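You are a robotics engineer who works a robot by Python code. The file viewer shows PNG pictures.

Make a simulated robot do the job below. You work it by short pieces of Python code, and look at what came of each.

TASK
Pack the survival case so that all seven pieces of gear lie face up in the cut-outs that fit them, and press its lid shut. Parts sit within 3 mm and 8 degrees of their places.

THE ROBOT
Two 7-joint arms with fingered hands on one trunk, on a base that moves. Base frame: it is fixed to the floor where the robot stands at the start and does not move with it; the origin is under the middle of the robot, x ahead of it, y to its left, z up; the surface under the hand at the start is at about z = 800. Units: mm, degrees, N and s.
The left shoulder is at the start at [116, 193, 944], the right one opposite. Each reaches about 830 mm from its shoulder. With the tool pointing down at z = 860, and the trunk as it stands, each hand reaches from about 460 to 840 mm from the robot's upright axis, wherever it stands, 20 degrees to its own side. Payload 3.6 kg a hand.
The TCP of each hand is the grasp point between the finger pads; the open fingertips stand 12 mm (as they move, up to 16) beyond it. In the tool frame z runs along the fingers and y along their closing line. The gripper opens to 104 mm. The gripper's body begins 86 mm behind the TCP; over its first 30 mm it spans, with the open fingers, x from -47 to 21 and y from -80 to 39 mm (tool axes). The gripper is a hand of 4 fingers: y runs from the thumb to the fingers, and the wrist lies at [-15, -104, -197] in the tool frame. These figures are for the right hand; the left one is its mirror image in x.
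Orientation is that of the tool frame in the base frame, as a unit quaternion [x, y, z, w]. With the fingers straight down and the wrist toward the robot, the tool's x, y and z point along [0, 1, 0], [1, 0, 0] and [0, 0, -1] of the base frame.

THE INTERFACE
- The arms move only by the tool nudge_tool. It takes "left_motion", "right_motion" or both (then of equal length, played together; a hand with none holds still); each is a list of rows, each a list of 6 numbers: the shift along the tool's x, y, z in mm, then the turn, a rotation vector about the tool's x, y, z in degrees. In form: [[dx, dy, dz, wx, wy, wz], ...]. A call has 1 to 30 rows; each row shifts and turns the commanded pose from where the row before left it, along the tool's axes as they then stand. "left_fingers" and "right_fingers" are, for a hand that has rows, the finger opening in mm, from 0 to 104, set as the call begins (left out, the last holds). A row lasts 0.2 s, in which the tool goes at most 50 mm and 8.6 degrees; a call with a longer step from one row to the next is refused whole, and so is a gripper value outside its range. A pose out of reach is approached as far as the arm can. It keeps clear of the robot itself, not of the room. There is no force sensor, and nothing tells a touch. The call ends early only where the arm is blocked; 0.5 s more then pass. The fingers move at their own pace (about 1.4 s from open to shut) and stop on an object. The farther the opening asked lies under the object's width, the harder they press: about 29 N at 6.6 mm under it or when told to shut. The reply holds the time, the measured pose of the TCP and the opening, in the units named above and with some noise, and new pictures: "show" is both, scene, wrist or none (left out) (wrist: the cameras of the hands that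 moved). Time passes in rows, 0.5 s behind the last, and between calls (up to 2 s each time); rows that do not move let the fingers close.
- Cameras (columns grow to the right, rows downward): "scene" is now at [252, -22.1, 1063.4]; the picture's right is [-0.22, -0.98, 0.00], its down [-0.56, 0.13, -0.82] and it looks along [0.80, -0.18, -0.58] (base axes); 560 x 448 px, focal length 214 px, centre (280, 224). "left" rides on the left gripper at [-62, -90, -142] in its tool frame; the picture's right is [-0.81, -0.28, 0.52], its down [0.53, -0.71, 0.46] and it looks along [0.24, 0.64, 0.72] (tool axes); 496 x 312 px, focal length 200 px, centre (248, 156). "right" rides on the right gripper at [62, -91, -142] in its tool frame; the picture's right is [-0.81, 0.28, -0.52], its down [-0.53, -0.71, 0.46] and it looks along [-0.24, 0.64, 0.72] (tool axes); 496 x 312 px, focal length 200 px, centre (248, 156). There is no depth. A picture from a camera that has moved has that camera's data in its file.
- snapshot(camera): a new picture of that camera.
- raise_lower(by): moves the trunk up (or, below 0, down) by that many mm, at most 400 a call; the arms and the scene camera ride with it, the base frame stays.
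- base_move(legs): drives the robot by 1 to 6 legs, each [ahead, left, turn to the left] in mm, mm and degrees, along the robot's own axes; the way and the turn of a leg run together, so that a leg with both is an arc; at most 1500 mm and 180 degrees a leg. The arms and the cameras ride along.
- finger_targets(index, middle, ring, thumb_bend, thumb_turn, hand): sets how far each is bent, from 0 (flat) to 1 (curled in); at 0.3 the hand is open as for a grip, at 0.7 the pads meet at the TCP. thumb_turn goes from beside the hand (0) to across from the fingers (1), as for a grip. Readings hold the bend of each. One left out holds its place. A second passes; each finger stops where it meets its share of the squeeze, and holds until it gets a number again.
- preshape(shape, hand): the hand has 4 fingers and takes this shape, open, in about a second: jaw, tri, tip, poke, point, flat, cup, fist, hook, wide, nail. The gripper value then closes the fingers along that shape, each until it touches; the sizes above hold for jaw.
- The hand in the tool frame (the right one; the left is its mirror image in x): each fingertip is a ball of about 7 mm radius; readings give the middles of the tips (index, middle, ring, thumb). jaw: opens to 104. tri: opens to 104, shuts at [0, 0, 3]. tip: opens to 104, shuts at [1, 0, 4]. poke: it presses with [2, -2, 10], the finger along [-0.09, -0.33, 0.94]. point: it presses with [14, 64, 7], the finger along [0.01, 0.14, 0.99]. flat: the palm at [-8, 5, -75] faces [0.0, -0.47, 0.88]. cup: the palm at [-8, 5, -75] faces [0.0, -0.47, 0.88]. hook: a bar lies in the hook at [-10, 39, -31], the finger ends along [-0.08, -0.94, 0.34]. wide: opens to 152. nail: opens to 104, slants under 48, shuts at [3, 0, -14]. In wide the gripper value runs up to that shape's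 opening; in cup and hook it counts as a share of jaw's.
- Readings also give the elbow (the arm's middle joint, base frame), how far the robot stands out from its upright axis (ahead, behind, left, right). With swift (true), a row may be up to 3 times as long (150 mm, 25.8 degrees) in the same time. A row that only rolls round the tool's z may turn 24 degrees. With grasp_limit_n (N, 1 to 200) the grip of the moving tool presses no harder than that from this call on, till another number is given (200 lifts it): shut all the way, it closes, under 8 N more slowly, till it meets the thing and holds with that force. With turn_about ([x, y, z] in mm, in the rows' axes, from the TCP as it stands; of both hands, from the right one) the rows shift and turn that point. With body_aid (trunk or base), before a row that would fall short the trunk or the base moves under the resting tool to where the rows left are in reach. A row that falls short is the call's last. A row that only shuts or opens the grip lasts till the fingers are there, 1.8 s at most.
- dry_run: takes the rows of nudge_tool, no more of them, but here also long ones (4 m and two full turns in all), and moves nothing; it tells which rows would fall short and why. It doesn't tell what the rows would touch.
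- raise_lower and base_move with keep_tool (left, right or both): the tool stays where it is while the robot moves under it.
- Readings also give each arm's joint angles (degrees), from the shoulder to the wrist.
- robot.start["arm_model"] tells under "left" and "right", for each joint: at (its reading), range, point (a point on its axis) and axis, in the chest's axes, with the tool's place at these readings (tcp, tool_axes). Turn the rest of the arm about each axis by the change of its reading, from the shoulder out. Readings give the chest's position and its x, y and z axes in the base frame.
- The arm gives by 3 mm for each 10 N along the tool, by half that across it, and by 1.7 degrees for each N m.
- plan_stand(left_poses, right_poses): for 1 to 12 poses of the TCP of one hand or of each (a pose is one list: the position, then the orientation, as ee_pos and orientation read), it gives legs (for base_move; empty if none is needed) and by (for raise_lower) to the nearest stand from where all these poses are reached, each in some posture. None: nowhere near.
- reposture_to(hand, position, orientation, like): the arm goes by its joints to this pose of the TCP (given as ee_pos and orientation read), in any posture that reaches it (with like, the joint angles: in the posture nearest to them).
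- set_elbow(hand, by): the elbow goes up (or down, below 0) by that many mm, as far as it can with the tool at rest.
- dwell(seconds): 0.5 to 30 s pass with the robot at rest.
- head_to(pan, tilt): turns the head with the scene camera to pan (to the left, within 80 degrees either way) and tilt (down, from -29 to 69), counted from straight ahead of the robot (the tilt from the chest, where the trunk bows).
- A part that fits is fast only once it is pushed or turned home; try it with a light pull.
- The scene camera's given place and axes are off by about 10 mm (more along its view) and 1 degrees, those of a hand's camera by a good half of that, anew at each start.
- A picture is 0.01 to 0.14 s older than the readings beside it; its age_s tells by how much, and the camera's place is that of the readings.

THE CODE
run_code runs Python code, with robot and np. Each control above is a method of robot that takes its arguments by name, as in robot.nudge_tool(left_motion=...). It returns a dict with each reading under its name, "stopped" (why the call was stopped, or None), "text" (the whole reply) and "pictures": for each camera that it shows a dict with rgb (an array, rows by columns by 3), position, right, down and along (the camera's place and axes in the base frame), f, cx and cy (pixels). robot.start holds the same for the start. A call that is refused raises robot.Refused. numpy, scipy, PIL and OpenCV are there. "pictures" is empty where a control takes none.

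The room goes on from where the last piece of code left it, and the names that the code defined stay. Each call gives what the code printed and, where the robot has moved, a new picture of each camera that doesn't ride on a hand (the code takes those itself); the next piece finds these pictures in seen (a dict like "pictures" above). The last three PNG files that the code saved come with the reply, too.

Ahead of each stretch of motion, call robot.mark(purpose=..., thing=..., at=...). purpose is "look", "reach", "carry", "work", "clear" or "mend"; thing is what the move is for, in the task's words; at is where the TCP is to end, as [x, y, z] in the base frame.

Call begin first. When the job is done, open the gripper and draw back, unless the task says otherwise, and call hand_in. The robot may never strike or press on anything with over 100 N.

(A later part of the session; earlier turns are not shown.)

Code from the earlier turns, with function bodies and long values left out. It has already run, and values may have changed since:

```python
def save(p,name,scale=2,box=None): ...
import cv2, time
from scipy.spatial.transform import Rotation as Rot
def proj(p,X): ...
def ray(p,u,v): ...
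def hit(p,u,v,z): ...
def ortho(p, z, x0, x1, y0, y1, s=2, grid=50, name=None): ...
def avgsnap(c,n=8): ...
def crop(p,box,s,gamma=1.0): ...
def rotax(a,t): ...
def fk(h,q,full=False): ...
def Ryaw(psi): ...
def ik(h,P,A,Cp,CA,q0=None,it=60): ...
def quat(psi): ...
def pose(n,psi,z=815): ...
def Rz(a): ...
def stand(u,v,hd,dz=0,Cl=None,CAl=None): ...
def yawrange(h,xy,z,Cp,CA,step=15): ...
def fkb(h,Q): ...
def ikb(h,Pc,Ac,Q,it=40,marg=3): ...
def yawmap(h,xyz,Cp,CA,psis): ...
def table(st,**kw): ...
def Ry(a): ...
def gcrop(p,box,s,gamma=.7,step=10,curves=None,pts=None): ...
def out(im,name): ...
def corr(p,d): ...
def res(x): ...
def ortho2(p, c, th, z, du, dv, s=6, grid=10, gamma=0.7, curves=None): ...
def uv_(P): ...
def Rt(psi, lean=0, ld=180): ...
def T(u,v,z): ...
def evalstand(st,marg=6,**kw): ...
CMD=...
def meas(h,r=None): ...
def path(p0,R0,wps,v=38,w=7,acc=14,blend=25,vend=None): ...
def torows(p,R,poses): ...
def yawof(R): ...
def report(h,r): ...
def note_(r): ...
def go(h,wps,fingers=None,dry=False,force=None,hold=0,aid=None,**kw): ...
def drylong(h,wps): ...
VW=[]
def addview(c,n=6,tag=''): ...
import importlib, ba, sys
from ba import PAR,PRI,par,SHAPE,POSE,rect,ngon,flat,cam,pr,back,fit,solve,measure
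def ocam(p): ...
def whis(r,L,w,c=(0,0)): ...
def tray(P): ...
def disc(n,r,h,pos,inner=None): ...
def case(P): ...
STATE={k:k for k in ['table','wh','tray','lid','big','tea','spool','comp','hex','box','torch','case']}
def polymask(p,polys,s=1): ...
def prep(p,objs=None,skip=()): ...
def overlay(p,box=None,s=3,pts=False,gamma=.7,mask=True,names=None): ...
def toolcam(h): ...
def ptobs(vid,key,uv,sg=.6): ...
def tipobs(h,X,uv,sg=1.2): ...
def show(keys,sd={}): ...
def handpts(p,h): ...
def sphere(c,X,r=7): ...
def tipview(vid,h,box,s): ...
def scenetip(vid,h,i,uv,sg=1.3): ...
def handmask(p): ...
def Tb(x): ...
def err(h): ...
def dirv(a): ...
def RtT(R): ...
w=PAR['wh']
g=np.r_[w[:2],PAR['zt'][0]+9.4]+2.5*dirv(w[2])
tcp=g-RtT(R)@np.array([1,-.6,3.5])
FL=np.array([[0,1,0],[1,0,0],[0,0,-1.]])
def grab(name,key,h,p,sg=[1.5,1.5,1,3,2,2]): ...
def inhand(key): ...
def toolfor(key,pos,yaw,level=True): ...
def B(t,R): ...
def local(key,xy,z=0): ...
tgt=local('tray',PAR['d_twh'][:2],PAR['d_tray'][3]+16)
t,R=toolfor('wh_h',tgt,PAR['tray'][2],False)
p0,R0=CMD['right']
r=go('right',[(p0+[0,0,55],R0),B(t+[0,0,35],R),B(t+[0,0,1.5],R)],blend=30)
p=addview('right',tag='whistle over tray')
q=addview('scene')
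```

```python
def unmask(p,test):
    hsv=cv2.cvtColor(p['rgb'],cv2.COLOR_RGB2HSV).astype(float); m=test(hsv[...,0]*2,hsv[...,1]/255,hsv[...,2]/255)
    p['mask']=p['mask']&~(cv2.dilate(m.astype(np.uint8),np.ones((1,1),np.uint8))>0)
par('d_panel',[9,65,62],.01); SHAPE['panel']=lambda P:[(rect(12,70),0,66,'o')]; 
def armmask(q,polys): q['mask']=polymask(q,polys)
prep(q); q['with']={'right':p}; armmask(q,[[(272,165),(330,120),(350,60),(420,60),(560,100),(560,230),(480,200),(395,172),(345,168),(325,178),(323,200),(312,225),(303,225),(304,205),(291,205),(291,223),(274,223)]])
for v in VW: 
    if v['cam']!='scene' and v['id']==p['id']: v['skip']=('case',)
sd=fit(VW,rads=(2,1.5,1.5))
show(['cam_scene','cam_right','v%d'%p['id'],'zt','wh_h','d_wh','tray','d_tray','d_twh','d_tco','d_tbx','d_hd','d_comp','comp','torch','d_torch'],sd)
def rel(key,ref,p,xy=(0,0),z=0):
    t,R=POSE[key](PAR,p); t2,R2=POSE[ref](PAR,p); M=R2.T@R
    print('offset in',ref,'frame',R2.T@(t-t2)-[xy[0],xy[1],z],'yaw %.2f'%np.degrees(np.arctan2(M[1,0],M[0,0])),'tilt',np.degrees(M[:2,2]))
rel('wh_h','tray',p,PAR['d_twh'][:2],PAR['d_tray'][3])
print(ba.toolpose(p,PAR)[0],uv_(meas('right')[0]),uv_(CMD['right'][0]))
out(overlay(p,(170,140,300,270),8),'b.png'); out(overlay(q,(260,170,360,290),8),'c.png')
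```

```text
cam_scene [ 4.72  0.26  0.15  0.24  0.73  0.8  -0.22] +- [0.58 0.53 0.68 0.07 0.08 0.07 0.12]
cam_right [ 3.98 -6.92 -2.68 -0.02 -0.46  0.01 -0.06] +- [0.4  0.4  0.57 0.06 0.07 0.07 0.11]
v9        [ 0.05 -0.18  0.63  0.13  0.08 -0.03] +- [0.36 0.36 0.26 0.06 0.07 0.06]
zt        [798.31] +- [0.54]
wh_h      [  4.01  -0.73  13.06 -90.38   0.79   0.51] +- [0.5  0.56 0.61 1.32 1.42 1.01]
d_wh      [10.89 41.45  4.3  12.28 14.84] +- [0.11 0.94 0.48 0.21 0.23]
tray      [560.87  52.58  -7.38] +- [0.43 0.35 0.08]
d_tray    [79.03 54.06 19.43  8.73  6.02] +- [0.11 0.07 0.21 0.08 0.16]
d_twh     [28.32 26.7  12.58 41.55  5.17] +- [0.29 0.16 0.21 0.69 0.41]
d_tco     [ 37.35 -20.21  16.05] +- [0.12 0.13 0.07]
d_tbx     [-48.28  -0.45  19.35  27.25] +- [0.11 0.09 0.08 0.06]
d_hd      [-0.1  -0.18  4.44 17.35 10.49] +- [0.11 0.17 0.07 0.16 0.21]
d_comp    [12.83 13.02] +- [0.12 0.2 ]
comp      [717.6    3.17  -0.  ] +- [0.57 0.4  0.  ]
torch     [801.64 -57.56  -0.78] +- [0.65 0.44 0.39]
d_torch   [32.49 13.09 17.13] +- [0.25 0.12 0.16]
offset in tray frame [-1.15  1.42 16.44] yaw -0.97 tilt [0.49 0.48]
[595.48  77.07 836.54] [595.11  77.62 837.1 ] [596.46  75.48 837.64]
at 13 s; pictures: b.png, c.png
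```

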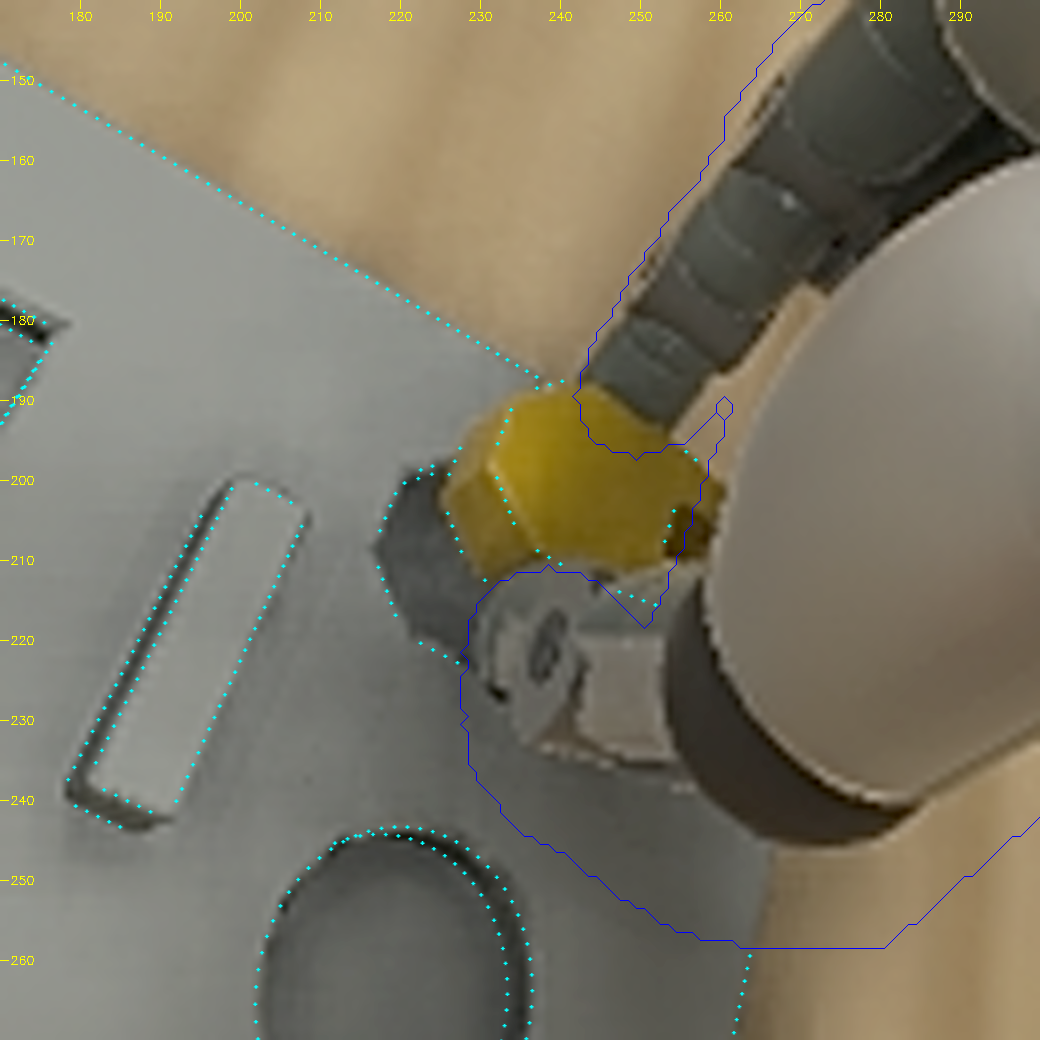

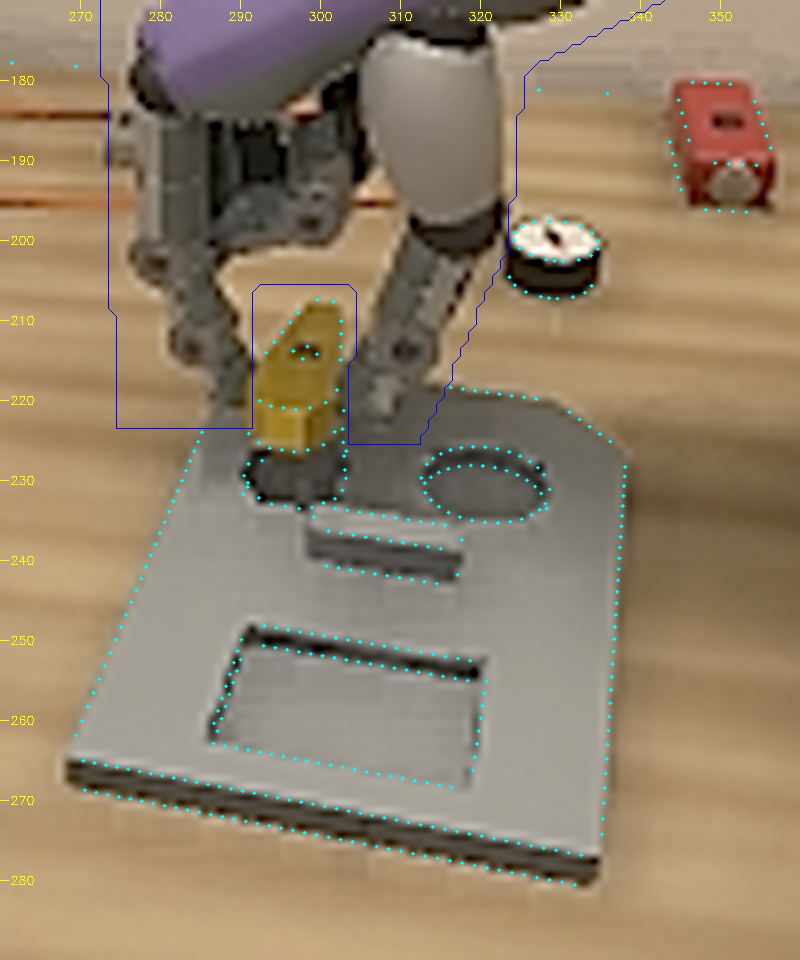

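```python
def correct(h,key,p,pos,yaw,level=False):
    """commanded pose that brings the held thing from its seen pose in view p to pos,yaw"""
    t0,R0=ba.toolpose(p,PAR); t1,R1=toolfor(key,pos,yaw,level)
    if not level:
        o,Ro=POSE[key](PAR,p); dy=yaw-np.degrees(np.arctan2(Ro[1,0],Ro[0,0])); dy=(dy+180)%360-180; R1=Rz(dy)@R0; t1=np.asarray(pos)-R1@PAR[key][:3]
    pc,Rc=p['cmd'][h]
    return pc+Tb(t1-t0), ba.RT@(R1@R0.T)@ba.RT.T@Rc
P1,R1=correct('right','wh_h',p,local('tray',PAR['d_twh'][:2],PAR['d_tray'][3]-1.6),PAR['tray'][2])
r=go('right',[(P1+[0,0,7],R1),(P1,R1)],v=8,acc=5,vend=2.5,blend=2)
p=addview('right',tag='whistle in'); prep(p,skip=('case',)); sd=fit(VW,rads=(2,1.5),remeasure=[p])
rel('wh_h','tray',p,PAR['d_twh'][:2],PAR['d_tray'][3]); print(r['right_fingertips'])
out(overlay(p,(170,140,300,270),8),'b.png'); q=addview('scene'); out(gcrop(q,(260,170,360,290),8),'c.png')
```

```text
right t 13.8 uvz [597.81  74.48 821.3 ] yaw 83.1 err [0.4 0.5 1.7] [ 0.19 -0.17  0.16] open 15.7 elbow z 921.2 stopped None
offset in tray frame [ 0.51 -0.98  0.37] yaw 0.62 tilt [0.03 0.99]
[[-0.2, 13.9, 4.1], [-8.5, -1.9, -58.9], [-24.3, -3.9, -66.0], [0.1, -19.0, 3.4]]
at 14 s; pictures: scene, b.png, c.png
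```

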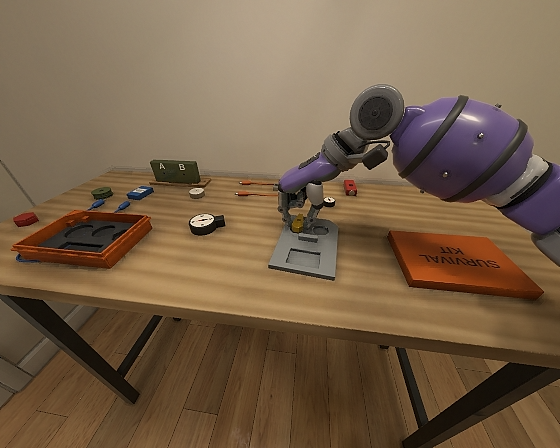

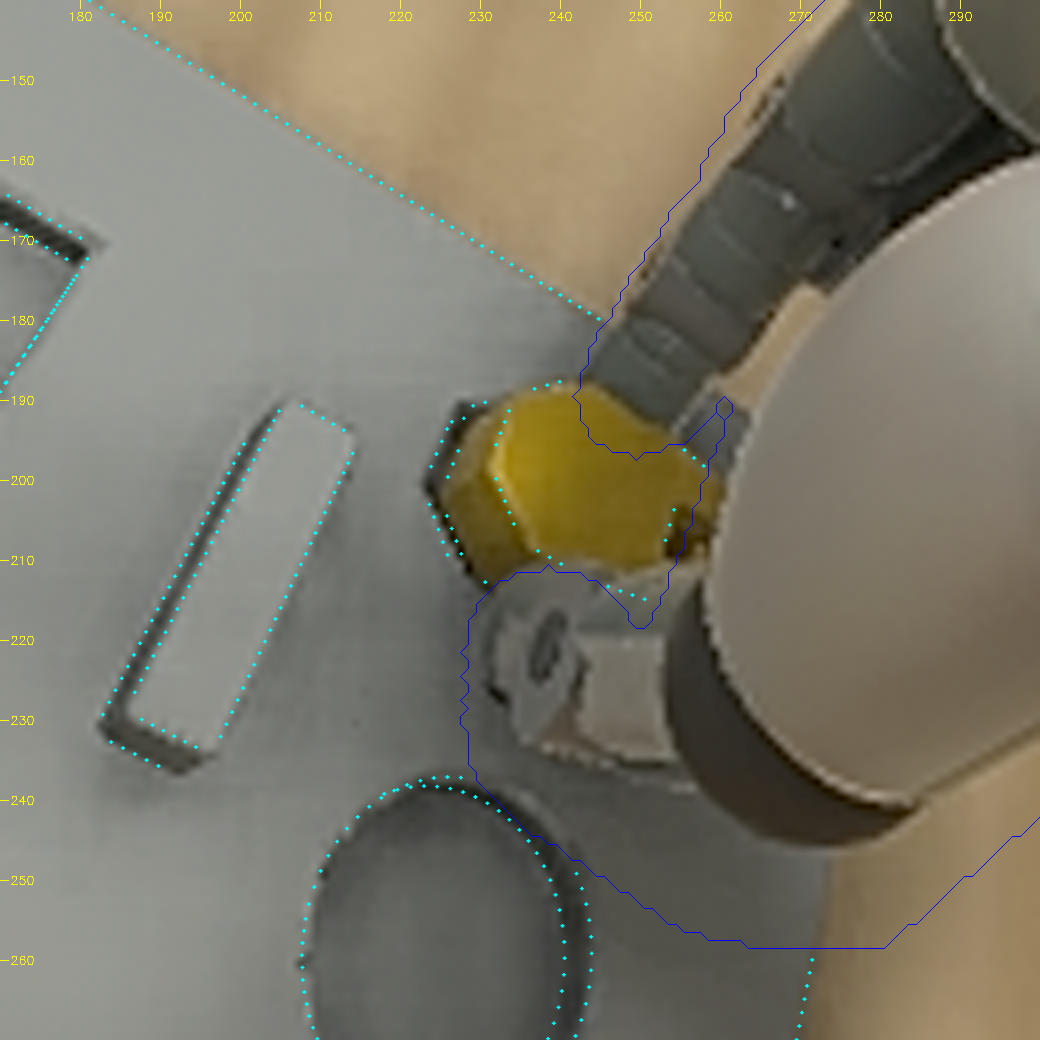

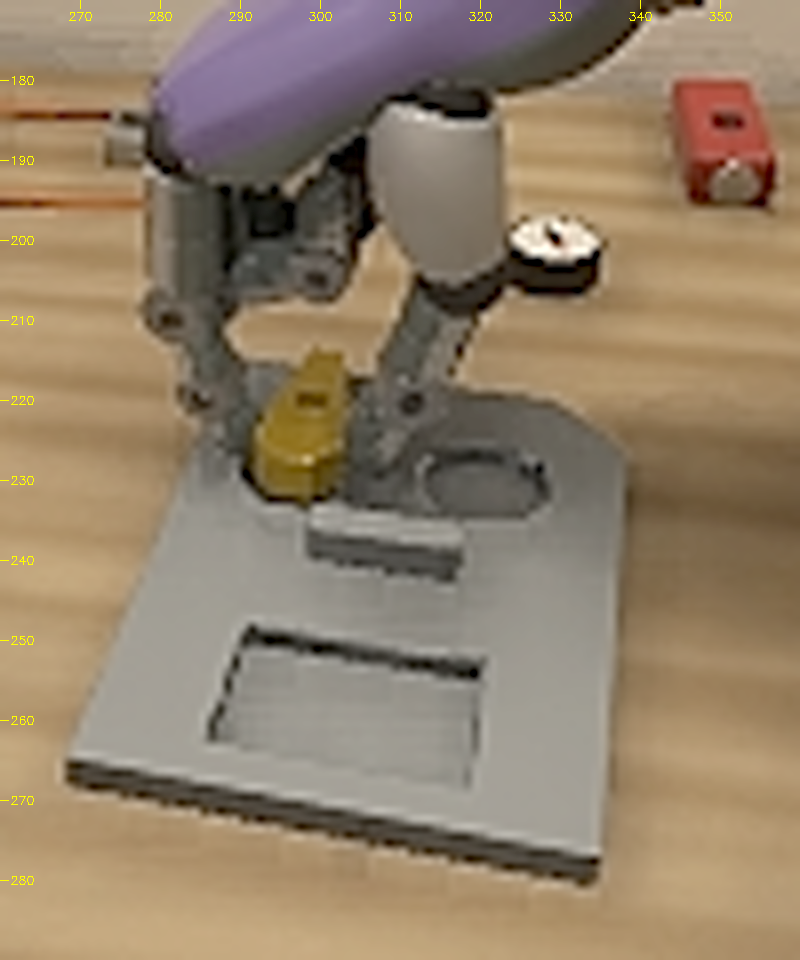

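```python
d=Rz(PAR['tray'][2])@np.array([-.3,.8,1.3])
r=go('right',[(CMD['right'][0]+Tb(d),CMD['right'][1])])
robot.mark(purpose='clear',thing='whistle',at=list(CMD['right'][0]+[0,0,50]))
r=go('right',[],fingers=32,hold=2); print(r['right_fingertips'])
p=addview('right',tag='whistle released'); q=addview('scene')
out(gcrop(p,(170,140,300,270),8),'b.png'); out(gcrop(q,(260,170,360,290),8),'c.png')
```

```text
right t 14.3 uvz [597.87  76.01 820.1 ] yaw 83.1 err [ 0.65  1.19 -0.8 ] [ 0.31 -0.19  0.16] open 15.6 elbow z 924.1 stopped None
right t 15.9 uvz [597.67  76.25 819.7 ] yaw 83.1 err [ 0.45  1.43 -1.2 ] [ 0.19 -0.17  0.16] open 37.4 elbow z 923.6 stopped None
[[0.0, 24.2, 4.2], [-7.6, -3.3, -47.7], [-25.2, -6.8, -55.5], [0.2, -27.7, 2.9]]
at 16 s; pictures: scene, b.png, c.png
```

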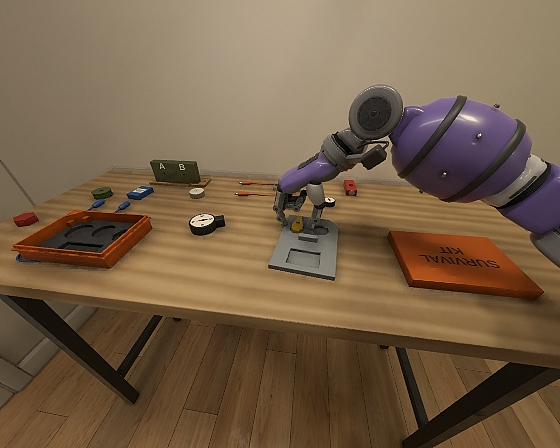

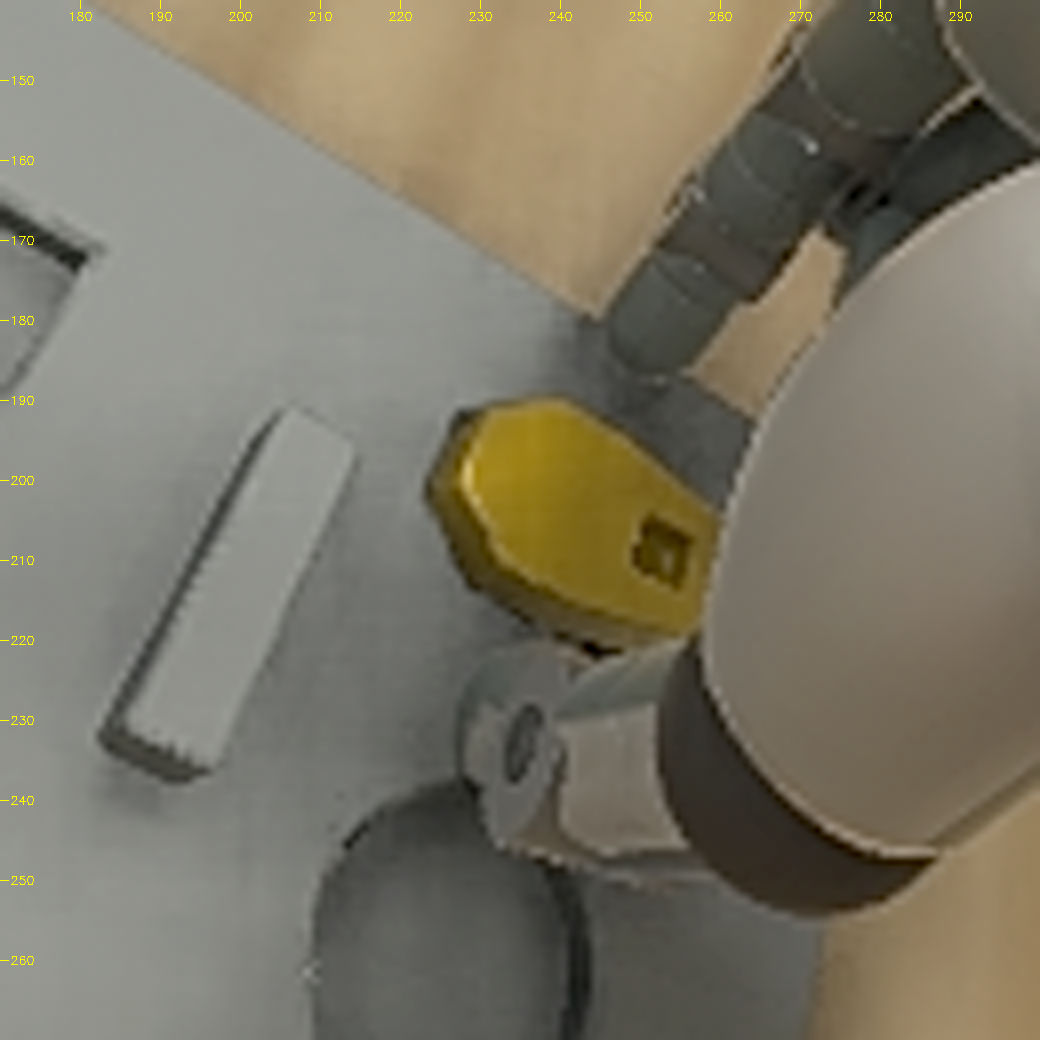

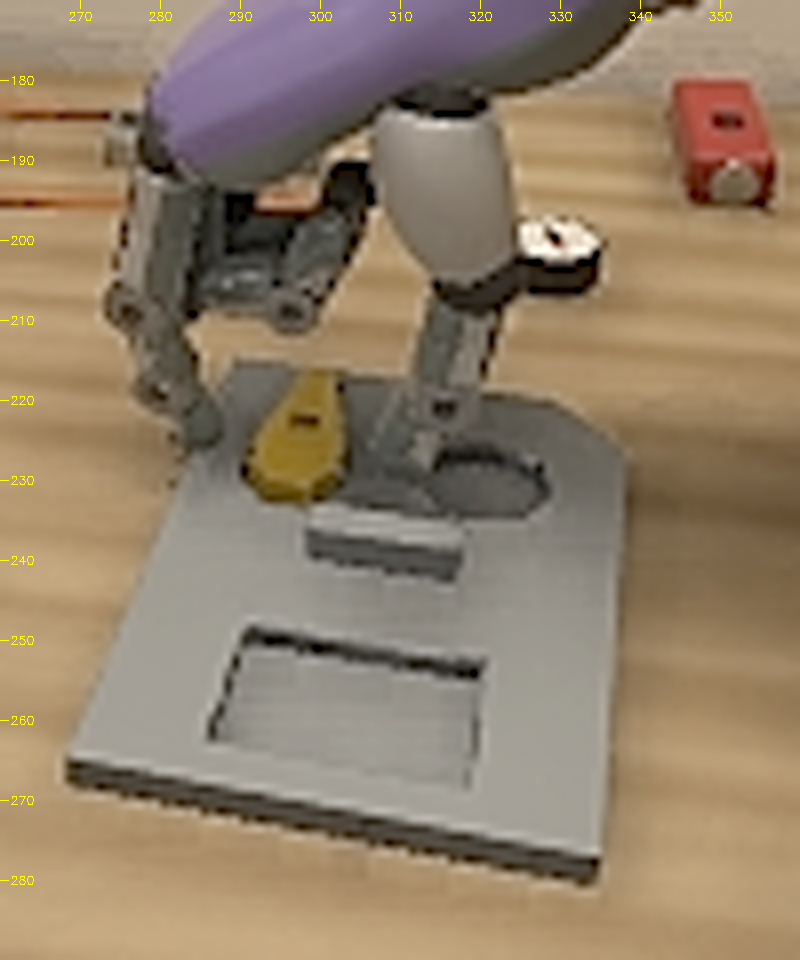

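```python
def onplane(p,h,uv,x):
    c=cam(p,PAR); t,R=meas(h,p['read']); t=ba.RT.T@t; R=ba.RT.T@R
    C=R.T@(c[0]-t); d=R.T@(c[1]@np.r_[(np.array(uv)-c[3])/c[2],1]); return C+d*(x-C[0])/d[0]
print([(v['id'],v['cam'],v['tag']) for v in VW])
for v in VW[-4:]:
    if 'v%d'%v['id'] not in PAR: par('v%d'%v['id'],np.zeros(6),[.5,.5,.5,.12,.12,.12])
for vid,pts in [(12,dict(DIP=(284.6,219.7),PIP=(280.9,209.7),IP=(311.5,220.3),MCPt=(317.5,205.5),curl=(299.5,204.7))),(14,dict(DIP=(279.6,219.4),PIP=(275.6,209),MCP=(280,187),IP=(315.6,221),MCPt=(319,205.5),curl=(296.6,208.7))),(6,dict(DIP=(475,190),PIP=(478.3,177.3),MCP=(496,156),IP=(525,205),MCPt=(544,187))),(4,dict(DIP=(400.5,129.7),PIP=(401.5,113),IP=(444,135)))]:
    print(vid,VW[vid]['read']['right_fingertips'][0],VW[vid]['read']['right_fingertips'][3],{k:onplane(VW[vid],'right',uv,dict(DIP=10,PIP=12,MCP=14,IP=9,MCPt=2,curl=-2)[k]).round(1).tolist() for k,uv in pts.items()})
def placed(name,key,ref,xy,zf,yaw=0):
    par(key,[0,0,yaw,0,0,0],[1.5,1.5,4,2,2,2])
    def f(P,p):
        t,R=POSE[p['objs'][ref] if p else STATE[ref]](P,p); x=P[key]; c=xy(P)
        return t+R@np.array([c[0]+x[0],c[1]+x[1],zf(P)+x[3]]), R@ba.rv([x[4],x[5],0])@Rz(x[2])
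    POSE[key]=f; STATE[name]=key
placed('wh','wh_p','tray',lambda P:P['d_twh'],lambda P:P['d_tray'][3]-P['d_tray'][4])
prep(VW[13],skip=('case',)); prep(VW[14]); armmask(VW[14],[[(270,165),(330,120),(350,60),(420,60),(560,100),(560,230),(480,200),(395,180),(345,178),(325,185),(325,205),(316,230),(305,231),(305,213),(288,213),(288,228),(270,228)]])
FITV=[v for v in VW if 'objs' in v]
sd=fit(FITV,rads=(2,1.5),remeasure=VW[13:15]); show(['wh_p','d_tray','d_wh'],sd)
out(overlay(VW[13],(170,140,300,270),8),'b.png')
out(np.hstack([overlay(VW[5],(175,25,240,75),12),gcrop(VW[5],(175,25,240,75),12)]),'a.png')
```

```text
[(0, 'scene', 'start'), (1, 'left', 'start'), (2, 'right', 'start'), (3, 'right', 'to whistle'), (4, 'scene', ''), (5, 'right', 'over whistle'), (6, 'scene', ''), (7, 'right', 'at whistle'), (8, 'right', 'whistle gripped'), (9, 'right', 'whistle over tray'), (10, 'scene', ''), (11, 'right', 'whistle in'), (12, 'scene', ''), (13, 'right', 'whistle released'), (14, 'scene', '')]
12 [-0.2, 13.9, 4.1] [0.1, -19.0, 3.4] {'DIP': [10.0, 24.8, -8.7], 'PIP': [12.0, 31.9, -31.9], 'IP': [9.0, -27.5, -15.3], 'MCPt': [2.0, -35.2, -45.0], 'curl': [-2.0, -1.1, -39.6]}
14 [0.0, 24.2, 4.2] [0.2, -27.7, 2.9] {'DIP': [10.0, 33.2, -9.6], 'PIP': [12.0, 40.6, -33.7], 'MCP': [14.0, 31.4, -81.6], 'IP': [9.0, -37.0, -16.8], 'MCPt': [2.0, -39.5, -47.1], 'curl': [-2.0, 2.3, -31.7]}
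6 [1.0, 29.1, 3.8] [0.8, -30.3, 2.8] {'DIP': [10.0, 36.4, -10.0], 'PIP': [12.0, 41.5, -35.1], 'MCP': [14.0, 32.6, -79.1], 'IP': [9.0, -40.1, -16.7], 'MCPt': [2.0, -43.5, -50.3]}
4 [1.0, 29.1, 3.8] [0.8, -30.3, 2.8] {'DIP': [10.0, 34.8, -9.3], 'PIP': [12.0, 40.8, -33.4], 'IP': [9.0, -40.5, -16.7]}
wh_p      [-0.26 -0.22  1.16 -0.14 -0.29 -0.53] +- [0.43 0.46 1.12 0.6  1.13 0.96]
d_tray    [79.06 54.05 19.32  8.77  5.5 ] +- [0.1  0.07 0.16 0.07 0.11]
d_wh      [10.91 41.31  4.43 12.34 14.84] +- [0.1  0.86 0.42 0.2  0.2 ]
at 16 s; pictures: b.png, a.png
```

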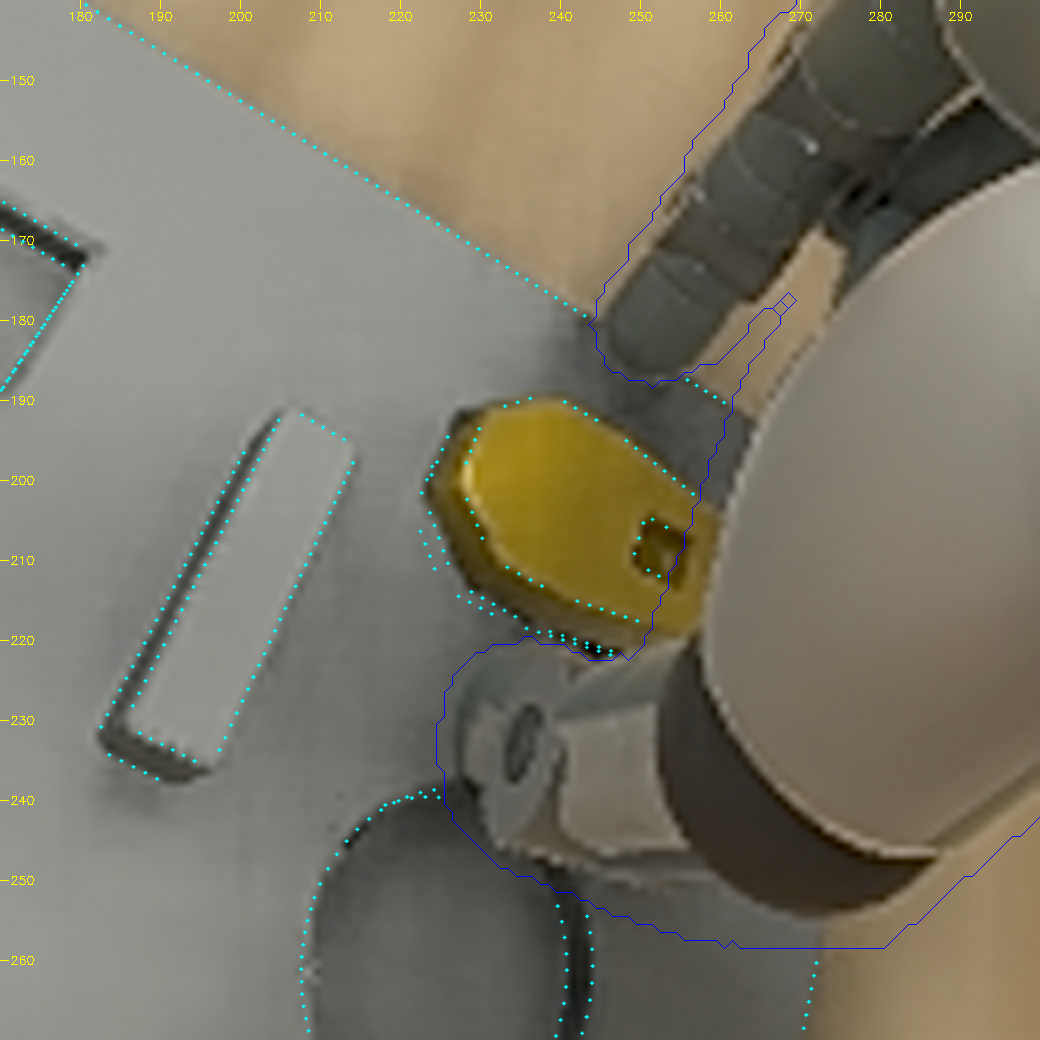

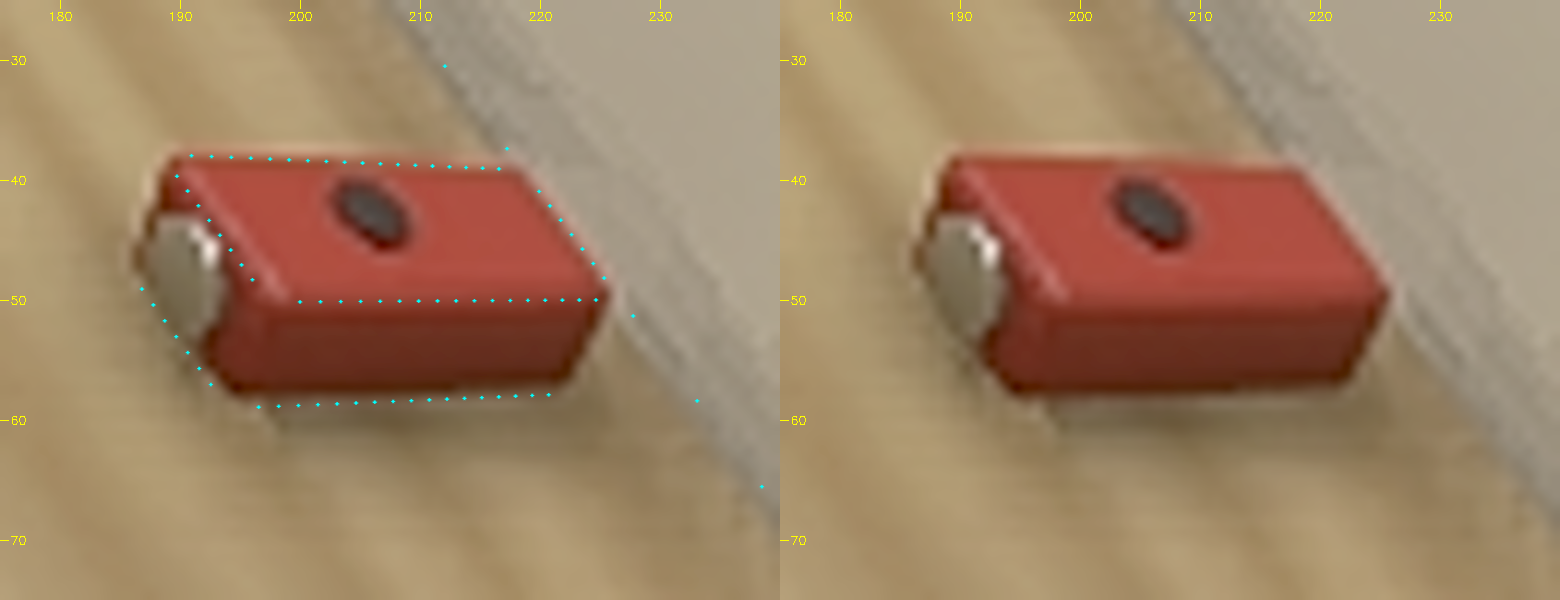

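```python
robot.mark(purpose='reach',thing='torch',at=list(Tb([799,-57.5,813])))
p0,R0=CMD['right']
wps=[(p0+[0,0,50],R0),(T(740,-35,875),Rt(25)),(T(783,-57,850),Rt(-.8))]
go('right',wps,dry=True,blend=30)
r=go('right',wps,fingers=80,blend=30,hold=1); print(r['right_fingertips'])
```

```text
16 every row is in reach
right fingertips at the last pose, as now bent (base frame): [[734.0, -342.0, 845.0], [705.0, -339.0, 897.0], [696.0, -353.0, 904.0], [685.0, -322.0, 846.0]]
right t 19.6 uvz [782.95 -55.93 848.9 ] yaw -0.6 err [-0.05  1.07 -1.1 ] [-0.16  0.03  0.2 ] open 80.9 elbow z 956.6 stopped None
[[-0.4, 46.5, 4.5], [-9.3, -4.4, -47.0], [-25.2, -6.8, -55.5], [0.7, -48.1, 3.4]]
at 20 s; pictures: scene
```

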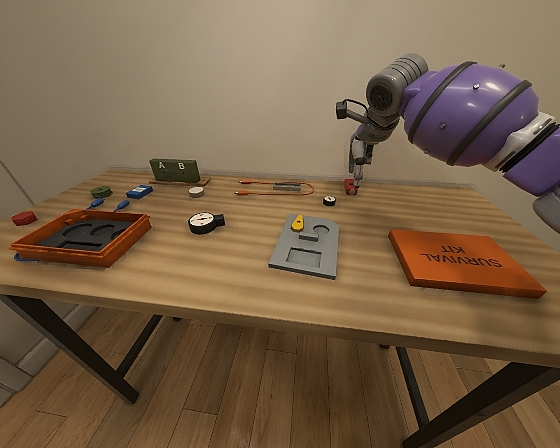

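```python
p=addview('right',tag='over torch'); prep(p,skip=('case',)); q=addview('scene')
FITV.append(p); sd=fit(FITV,rads=(2,1.5),remeasure=[p]); show(['v%d'%p['id'],'torch','d_torch','table','d_table','zt'],sd)
print(ba.toolpose(p,PAR)[0],uv_(meas('right')[0]),uv_(CMD['right'][0]))
out(overlay(p),'a.png'); out(np.hstack([overlay(p,(195,160,285,270),8),gcrop(p,(195,160,285,270),8)]),'b.png'); out(gcrop(q,(290,90,420,220),7),'c.png')
```

```text
v15       [-0.62  0.29  0.78  0.15 -0.13 -0.07] +- [0.35 0.33 0.35 0.1  0.11 0.09]
torch     [802.06 -58.24  -0.6 ] +- [0.46 0.36 0.23]
d_torch   [32.08 13.06 17.26] +- [0.15 0.07 0.14]
table     [631.87 166.14  -0.61] +- [0.43 0.52 0.05]
d_table   [230.33 559.11] +- [0.24 0.61]
zt        [798.03] +- [0.5]
[783.15 -57.11 846.99] [782.95 -55.93 848.9 ] [783. -57. 850.]
at 20 s; pictures: a.png, b.png, c.png
```

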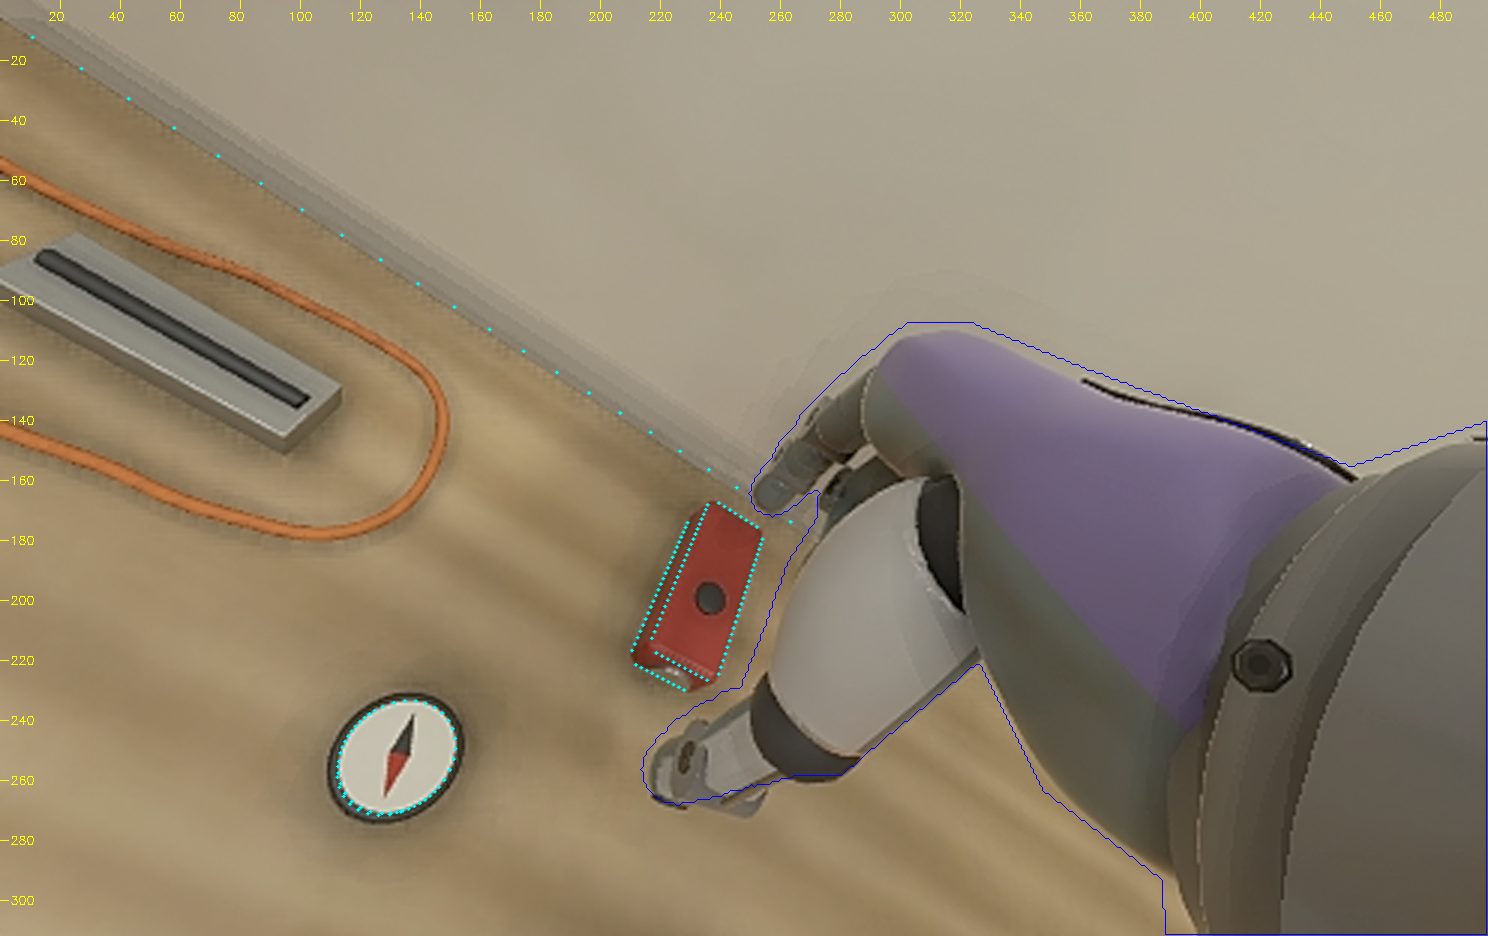

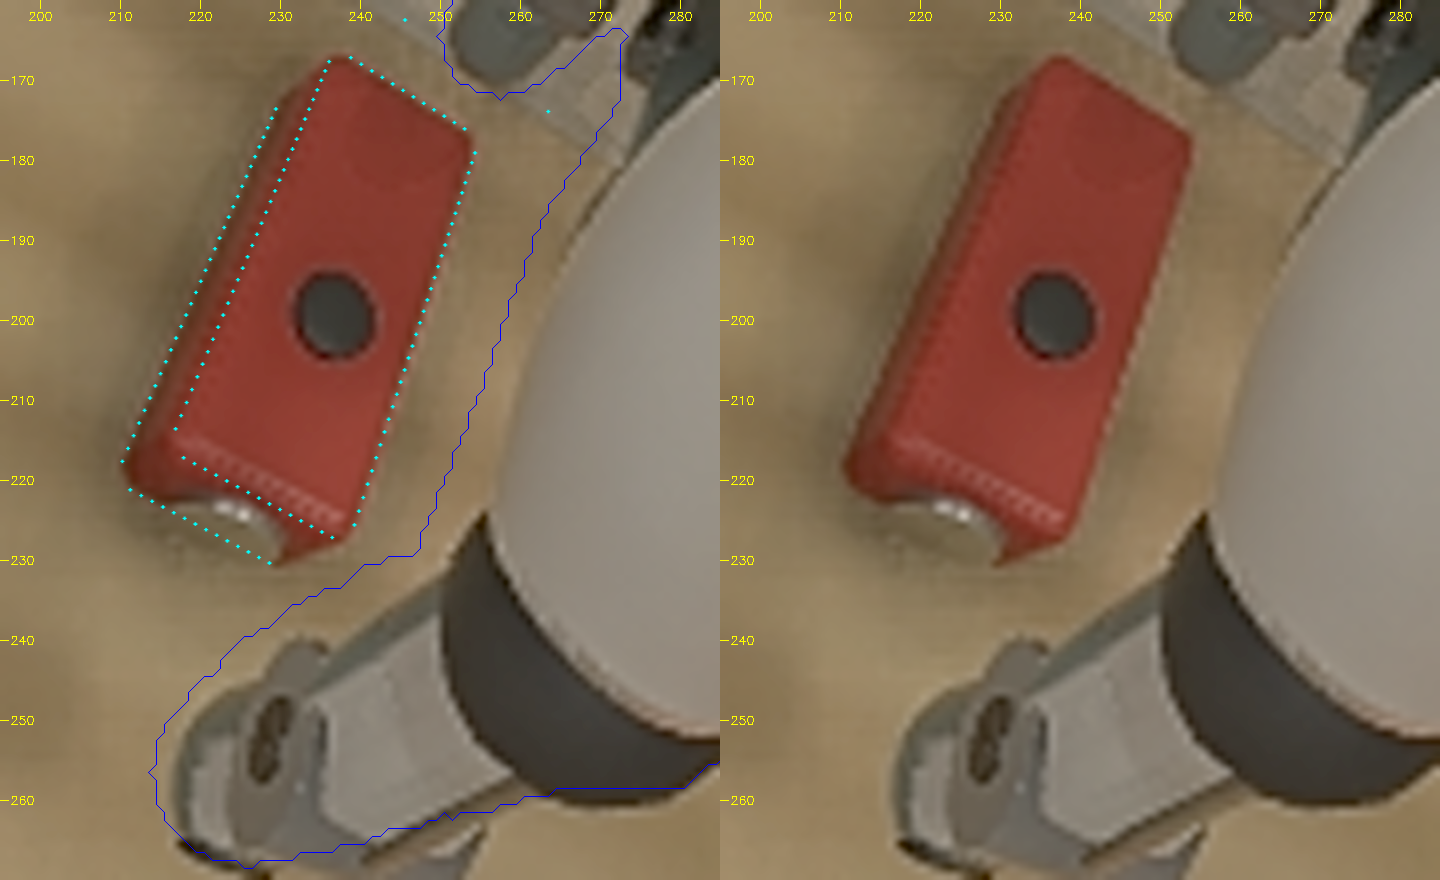

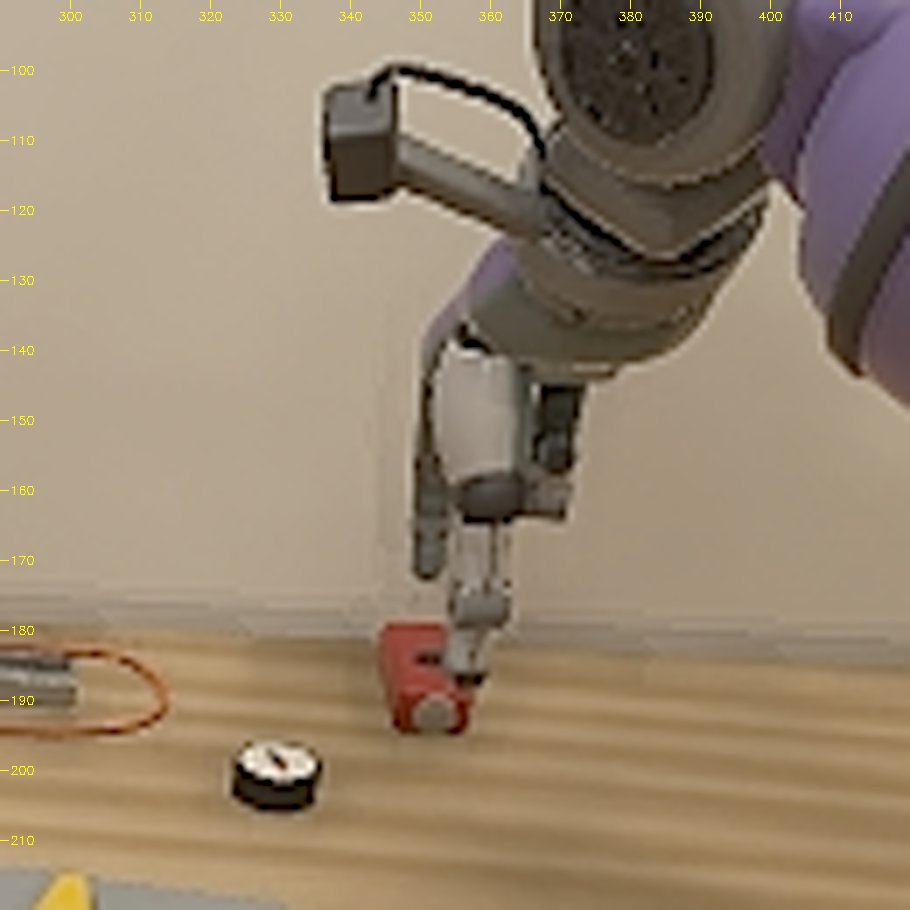

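```python
par('d_comp',[14.4,13,12.7],2); SHAPE['comp']=lambda P:[(ngon(P['d_comp'][0]),0,P['d_comp'][1],'s'),(ngon(P['d_comp'][2],24),0,P['d_comp'][1],'m')]
par('d_torch',[32.5,13,17,-6,5],3)
SHAPE['torch']=lambda P:[(rect(*P['d_torch'][:2]),.7,P['d_torch'][2],'s'),(ngon(P['d_torch'][4],16,(P['d_torch'][3],0)),0,P['d_torch'][2]+1.2,'m')]
for v in FITV:
    if v['cam']!='scene': PRI['v%d'%v['id']]=(np.zeros(6),np.array([.9,.9,.9,.18,.18,.18]))
    if v['id']>2 and v['cam']!='scene': v['skip']=tuple(v['skip'])+('table',)
sd=fit(FITV,rads=(2,1.5,1.5)); show(['cam_right','cam_scene','torch','d_torch','d_comp','comp','table','d_table','zt'],sd)
def cmp(h):
    for v in FITV:
        if v['cam']==h:
            t,R=ba.toolpose(v,PAR); tm,Rm=meas(h,v['read']); tc,Rc=v['cmd'][h]
            f=lambda R2: np.degrees(Rot.from_matrix(R@(ba.RT.T@R2).T).as_rotvec())
            print(v['id'],'fit-cam',PAR['v%d'%v['id']],'fit-read',t-uv_(tm),f(Rm),'fit-cmd',t-uv_(tc),f(Rc))
cmp('right')
c=cam(p,PAR)
for uv in [(100,70.5),(160,108),(220,149),(245,165),(268,178)]: print(back(c,uv,PAR['zt'][0]))
out(overlay(p,(100,120,290,290),6),'b.png')
```

```text
cam_right [ 3.47 -7.07 -2.84 -0.03 -0.23 -0.05 -0.01] +- [0.42 0.43 0.57 0.08 0.08 0.08 0.12]
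cam_scene [ 4.86  0.49  0.3   0.26  0.77  0.78 -0.09] +- [0.68 0.55 0.72 0.06 0.08 0.07 0.13]
torch     [802.03 -57.88  -0.65] +- [0.65 0.46 0.24]
d_torch   [31.97 12.98 18.09 -6.09  6.22] +- [0.16 0.07 0.14 0.23 0.13]
d_comp    [14.71 12.45 12.67] +- [0.07 0.15 0.07]
comp      [719.2    3.43  -0.  ] +- [0.56 0.4  0.  ]
table     [631.4  165.58  -0.6 ] +- [0.62 0.7  0.08]
d_table   [230.01 557.97] +- [0.36 0.83]
zt        [798.14] +- [0.58]
2 fit-cam [-0.25  0.9  -0.95 -0.2   0.09  0.01] fit-read [ 0.6   1.31 -0.88] [-0.17  0.09  0.11] fit-cmd [ 0.6   1.31 -0.88] [-0.17  0.09  0.11]
3 fit-cam [-0.25 -0.16 -0.7  -0.04 -0.02 -0.07] fit-read [-0.24 -0.68 -0.13] [-0.16  0.01 -0.05] fit-cmd [-1.47  0.86 -1.53] [-0.11  0.11 -0.08]
5 fit-cam [-0.36 -1.26  0.27  0.14  0.15  0.16] fit-read [ 0.08 -1.17 -0.33] [0.23 0.12 0.05] fit-cmd [-0.35 -0.57 -2.23] [0.33 0.08 0.43]
7 fit-cam [ 0.62 -0.13  1.35 -0.04  0.04  0.1 ] fit-read [ 1.02 -1.14  0.25] [-0.08  0.06  0.04] fit-cmd [ 0.54 -0.67 -1.17] [0.03 0.02 0.07]
8 fit-cam [ 0.11 -0.28  1.02 -0.16 -0.02  0.06] fit-read [ 0.56 -1.27 -0.03] [-0.2  -0.02 -0.  ] fit-cmd [-0.01 -0.85 -0.95] [-0.09 -0.06  0.03]
9 fit-cam [ 0.06 -0.54  0.19 -0.03  0.12  0.04] fit-read [ 0.38 -0.91 -1.  ] [ 0.03 -0.03  0.06] fit-cmd [-0.97  1.23 -1.54] [ 0.14 -0.01  0.11]
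11 fit-cam [0.49 0.79 0.35 0.01 0.09 0.03] fit-read [-0.83  0.1  -1.37] [ 0.11  0.03 -0.1 ] fit-cmd [-0.43  0.6   0.33] [ 0.35 -0.05  0.06]
13 fit-cam [-0.34  0.2  -0.8   0.08  0.12 -0.08] fit-read [-0.91 -0.65 -0.29] [-0.05  0.09 -0.1 ] fit-cmd [-0.45  0.78 -1.49] [0.19 0.   0.06]
15 fit-cam [-0.41  0.57  0.53 -0.13 -0.22 -0.17] fit-read [ 0.41 -0.89 -2.16] [-0.16 -0.07 -0.31] fit-cmd [ 0.36  0.18 -3.26] [-0.32 -0.1  -0.11]
[860.01 132.67 798.14]
[860.61  62.94 798.14]
[856.46 -21.58 798.14]
[856.07 -60.43 798.14]
[858.22 -98.23 798.14]
at 20 s; pictures: b.png
```

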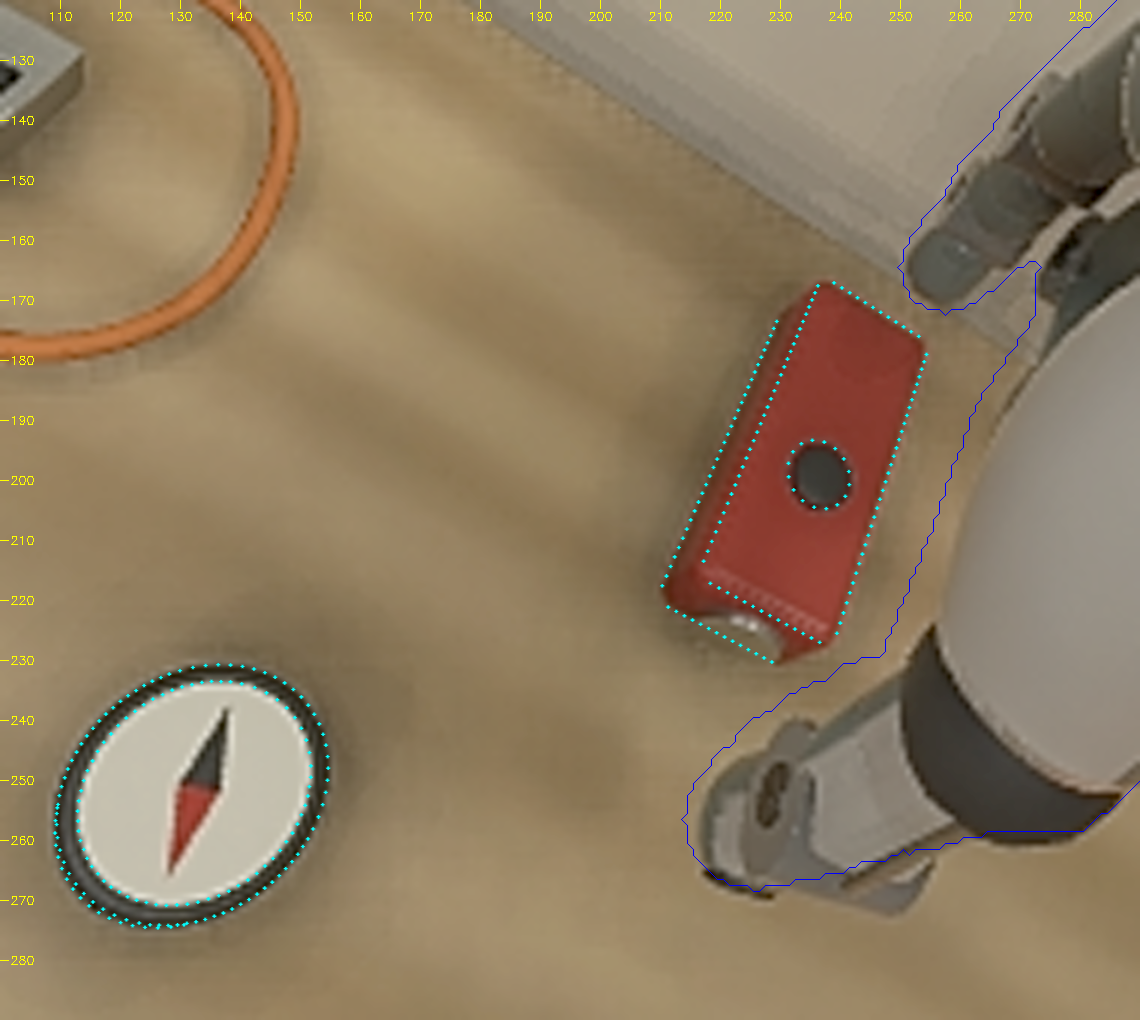

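```python
g=local('torch',(-4,0),0); print(g)
r=go('right',[(T(797.5,g[1]-.3,830),Rt(-.6)),(T(797.8,g[1]-.3,815.8),Rt(-.6))],v=14,acc=8,vend=4,blend=5,hold=1)
p=addview('right',tag='at torch'); prep(p,skip=('case','table')); PRI['v%d'%p['id']]=(np.zeros(6),np.array([.9,.9,.9,.18,.18,.18]))
FITV.append(p); sd=fit(FITV,rads=(2,1.5),remeasure=[p]); show(['v%d'%p['id'],'torch','d_torch','zt'],sd)
def intool(key,p):
    t,R=ba.toolpose(p,PAR); o,Ro=POSE[key](PAR,p); print(key,'in tool frame',R.T@(o-t),'tool',t)
intool('torch',p)
out(overlay(p,(195,140,295,280),7),'b.png')
```

```text
[798.03 -57.83 798.14]
right t 21.3 uvz [798.02 -57.54 815.2 ] yaw -0.5 err [ 0.22  0.59 -0.6 ] [-0.22  0.13  0.09] open 80.9 elbow z 946.1 stopped None
v17       [ 0.26 -0.65 -0.34 -0.04 -0.09 -0.07] +- [0.44 0.43 0.39 0.17 0.16 0.11]
torch     [802.14 -57.71  -0.67] +- [0.59 0.43 0.2 ]
d_torch   [31.84 13.02 18.07 -6.25  6.34] +- [0.13 0.07 0.13 0.18 0.1 ]
zt        [798.14] +- [0.56]
torch in tool frame [-0.29  4.34 15.34] tool [797.81 -57.27 813.48]
at 21 s; pictures: scene, b.png
```

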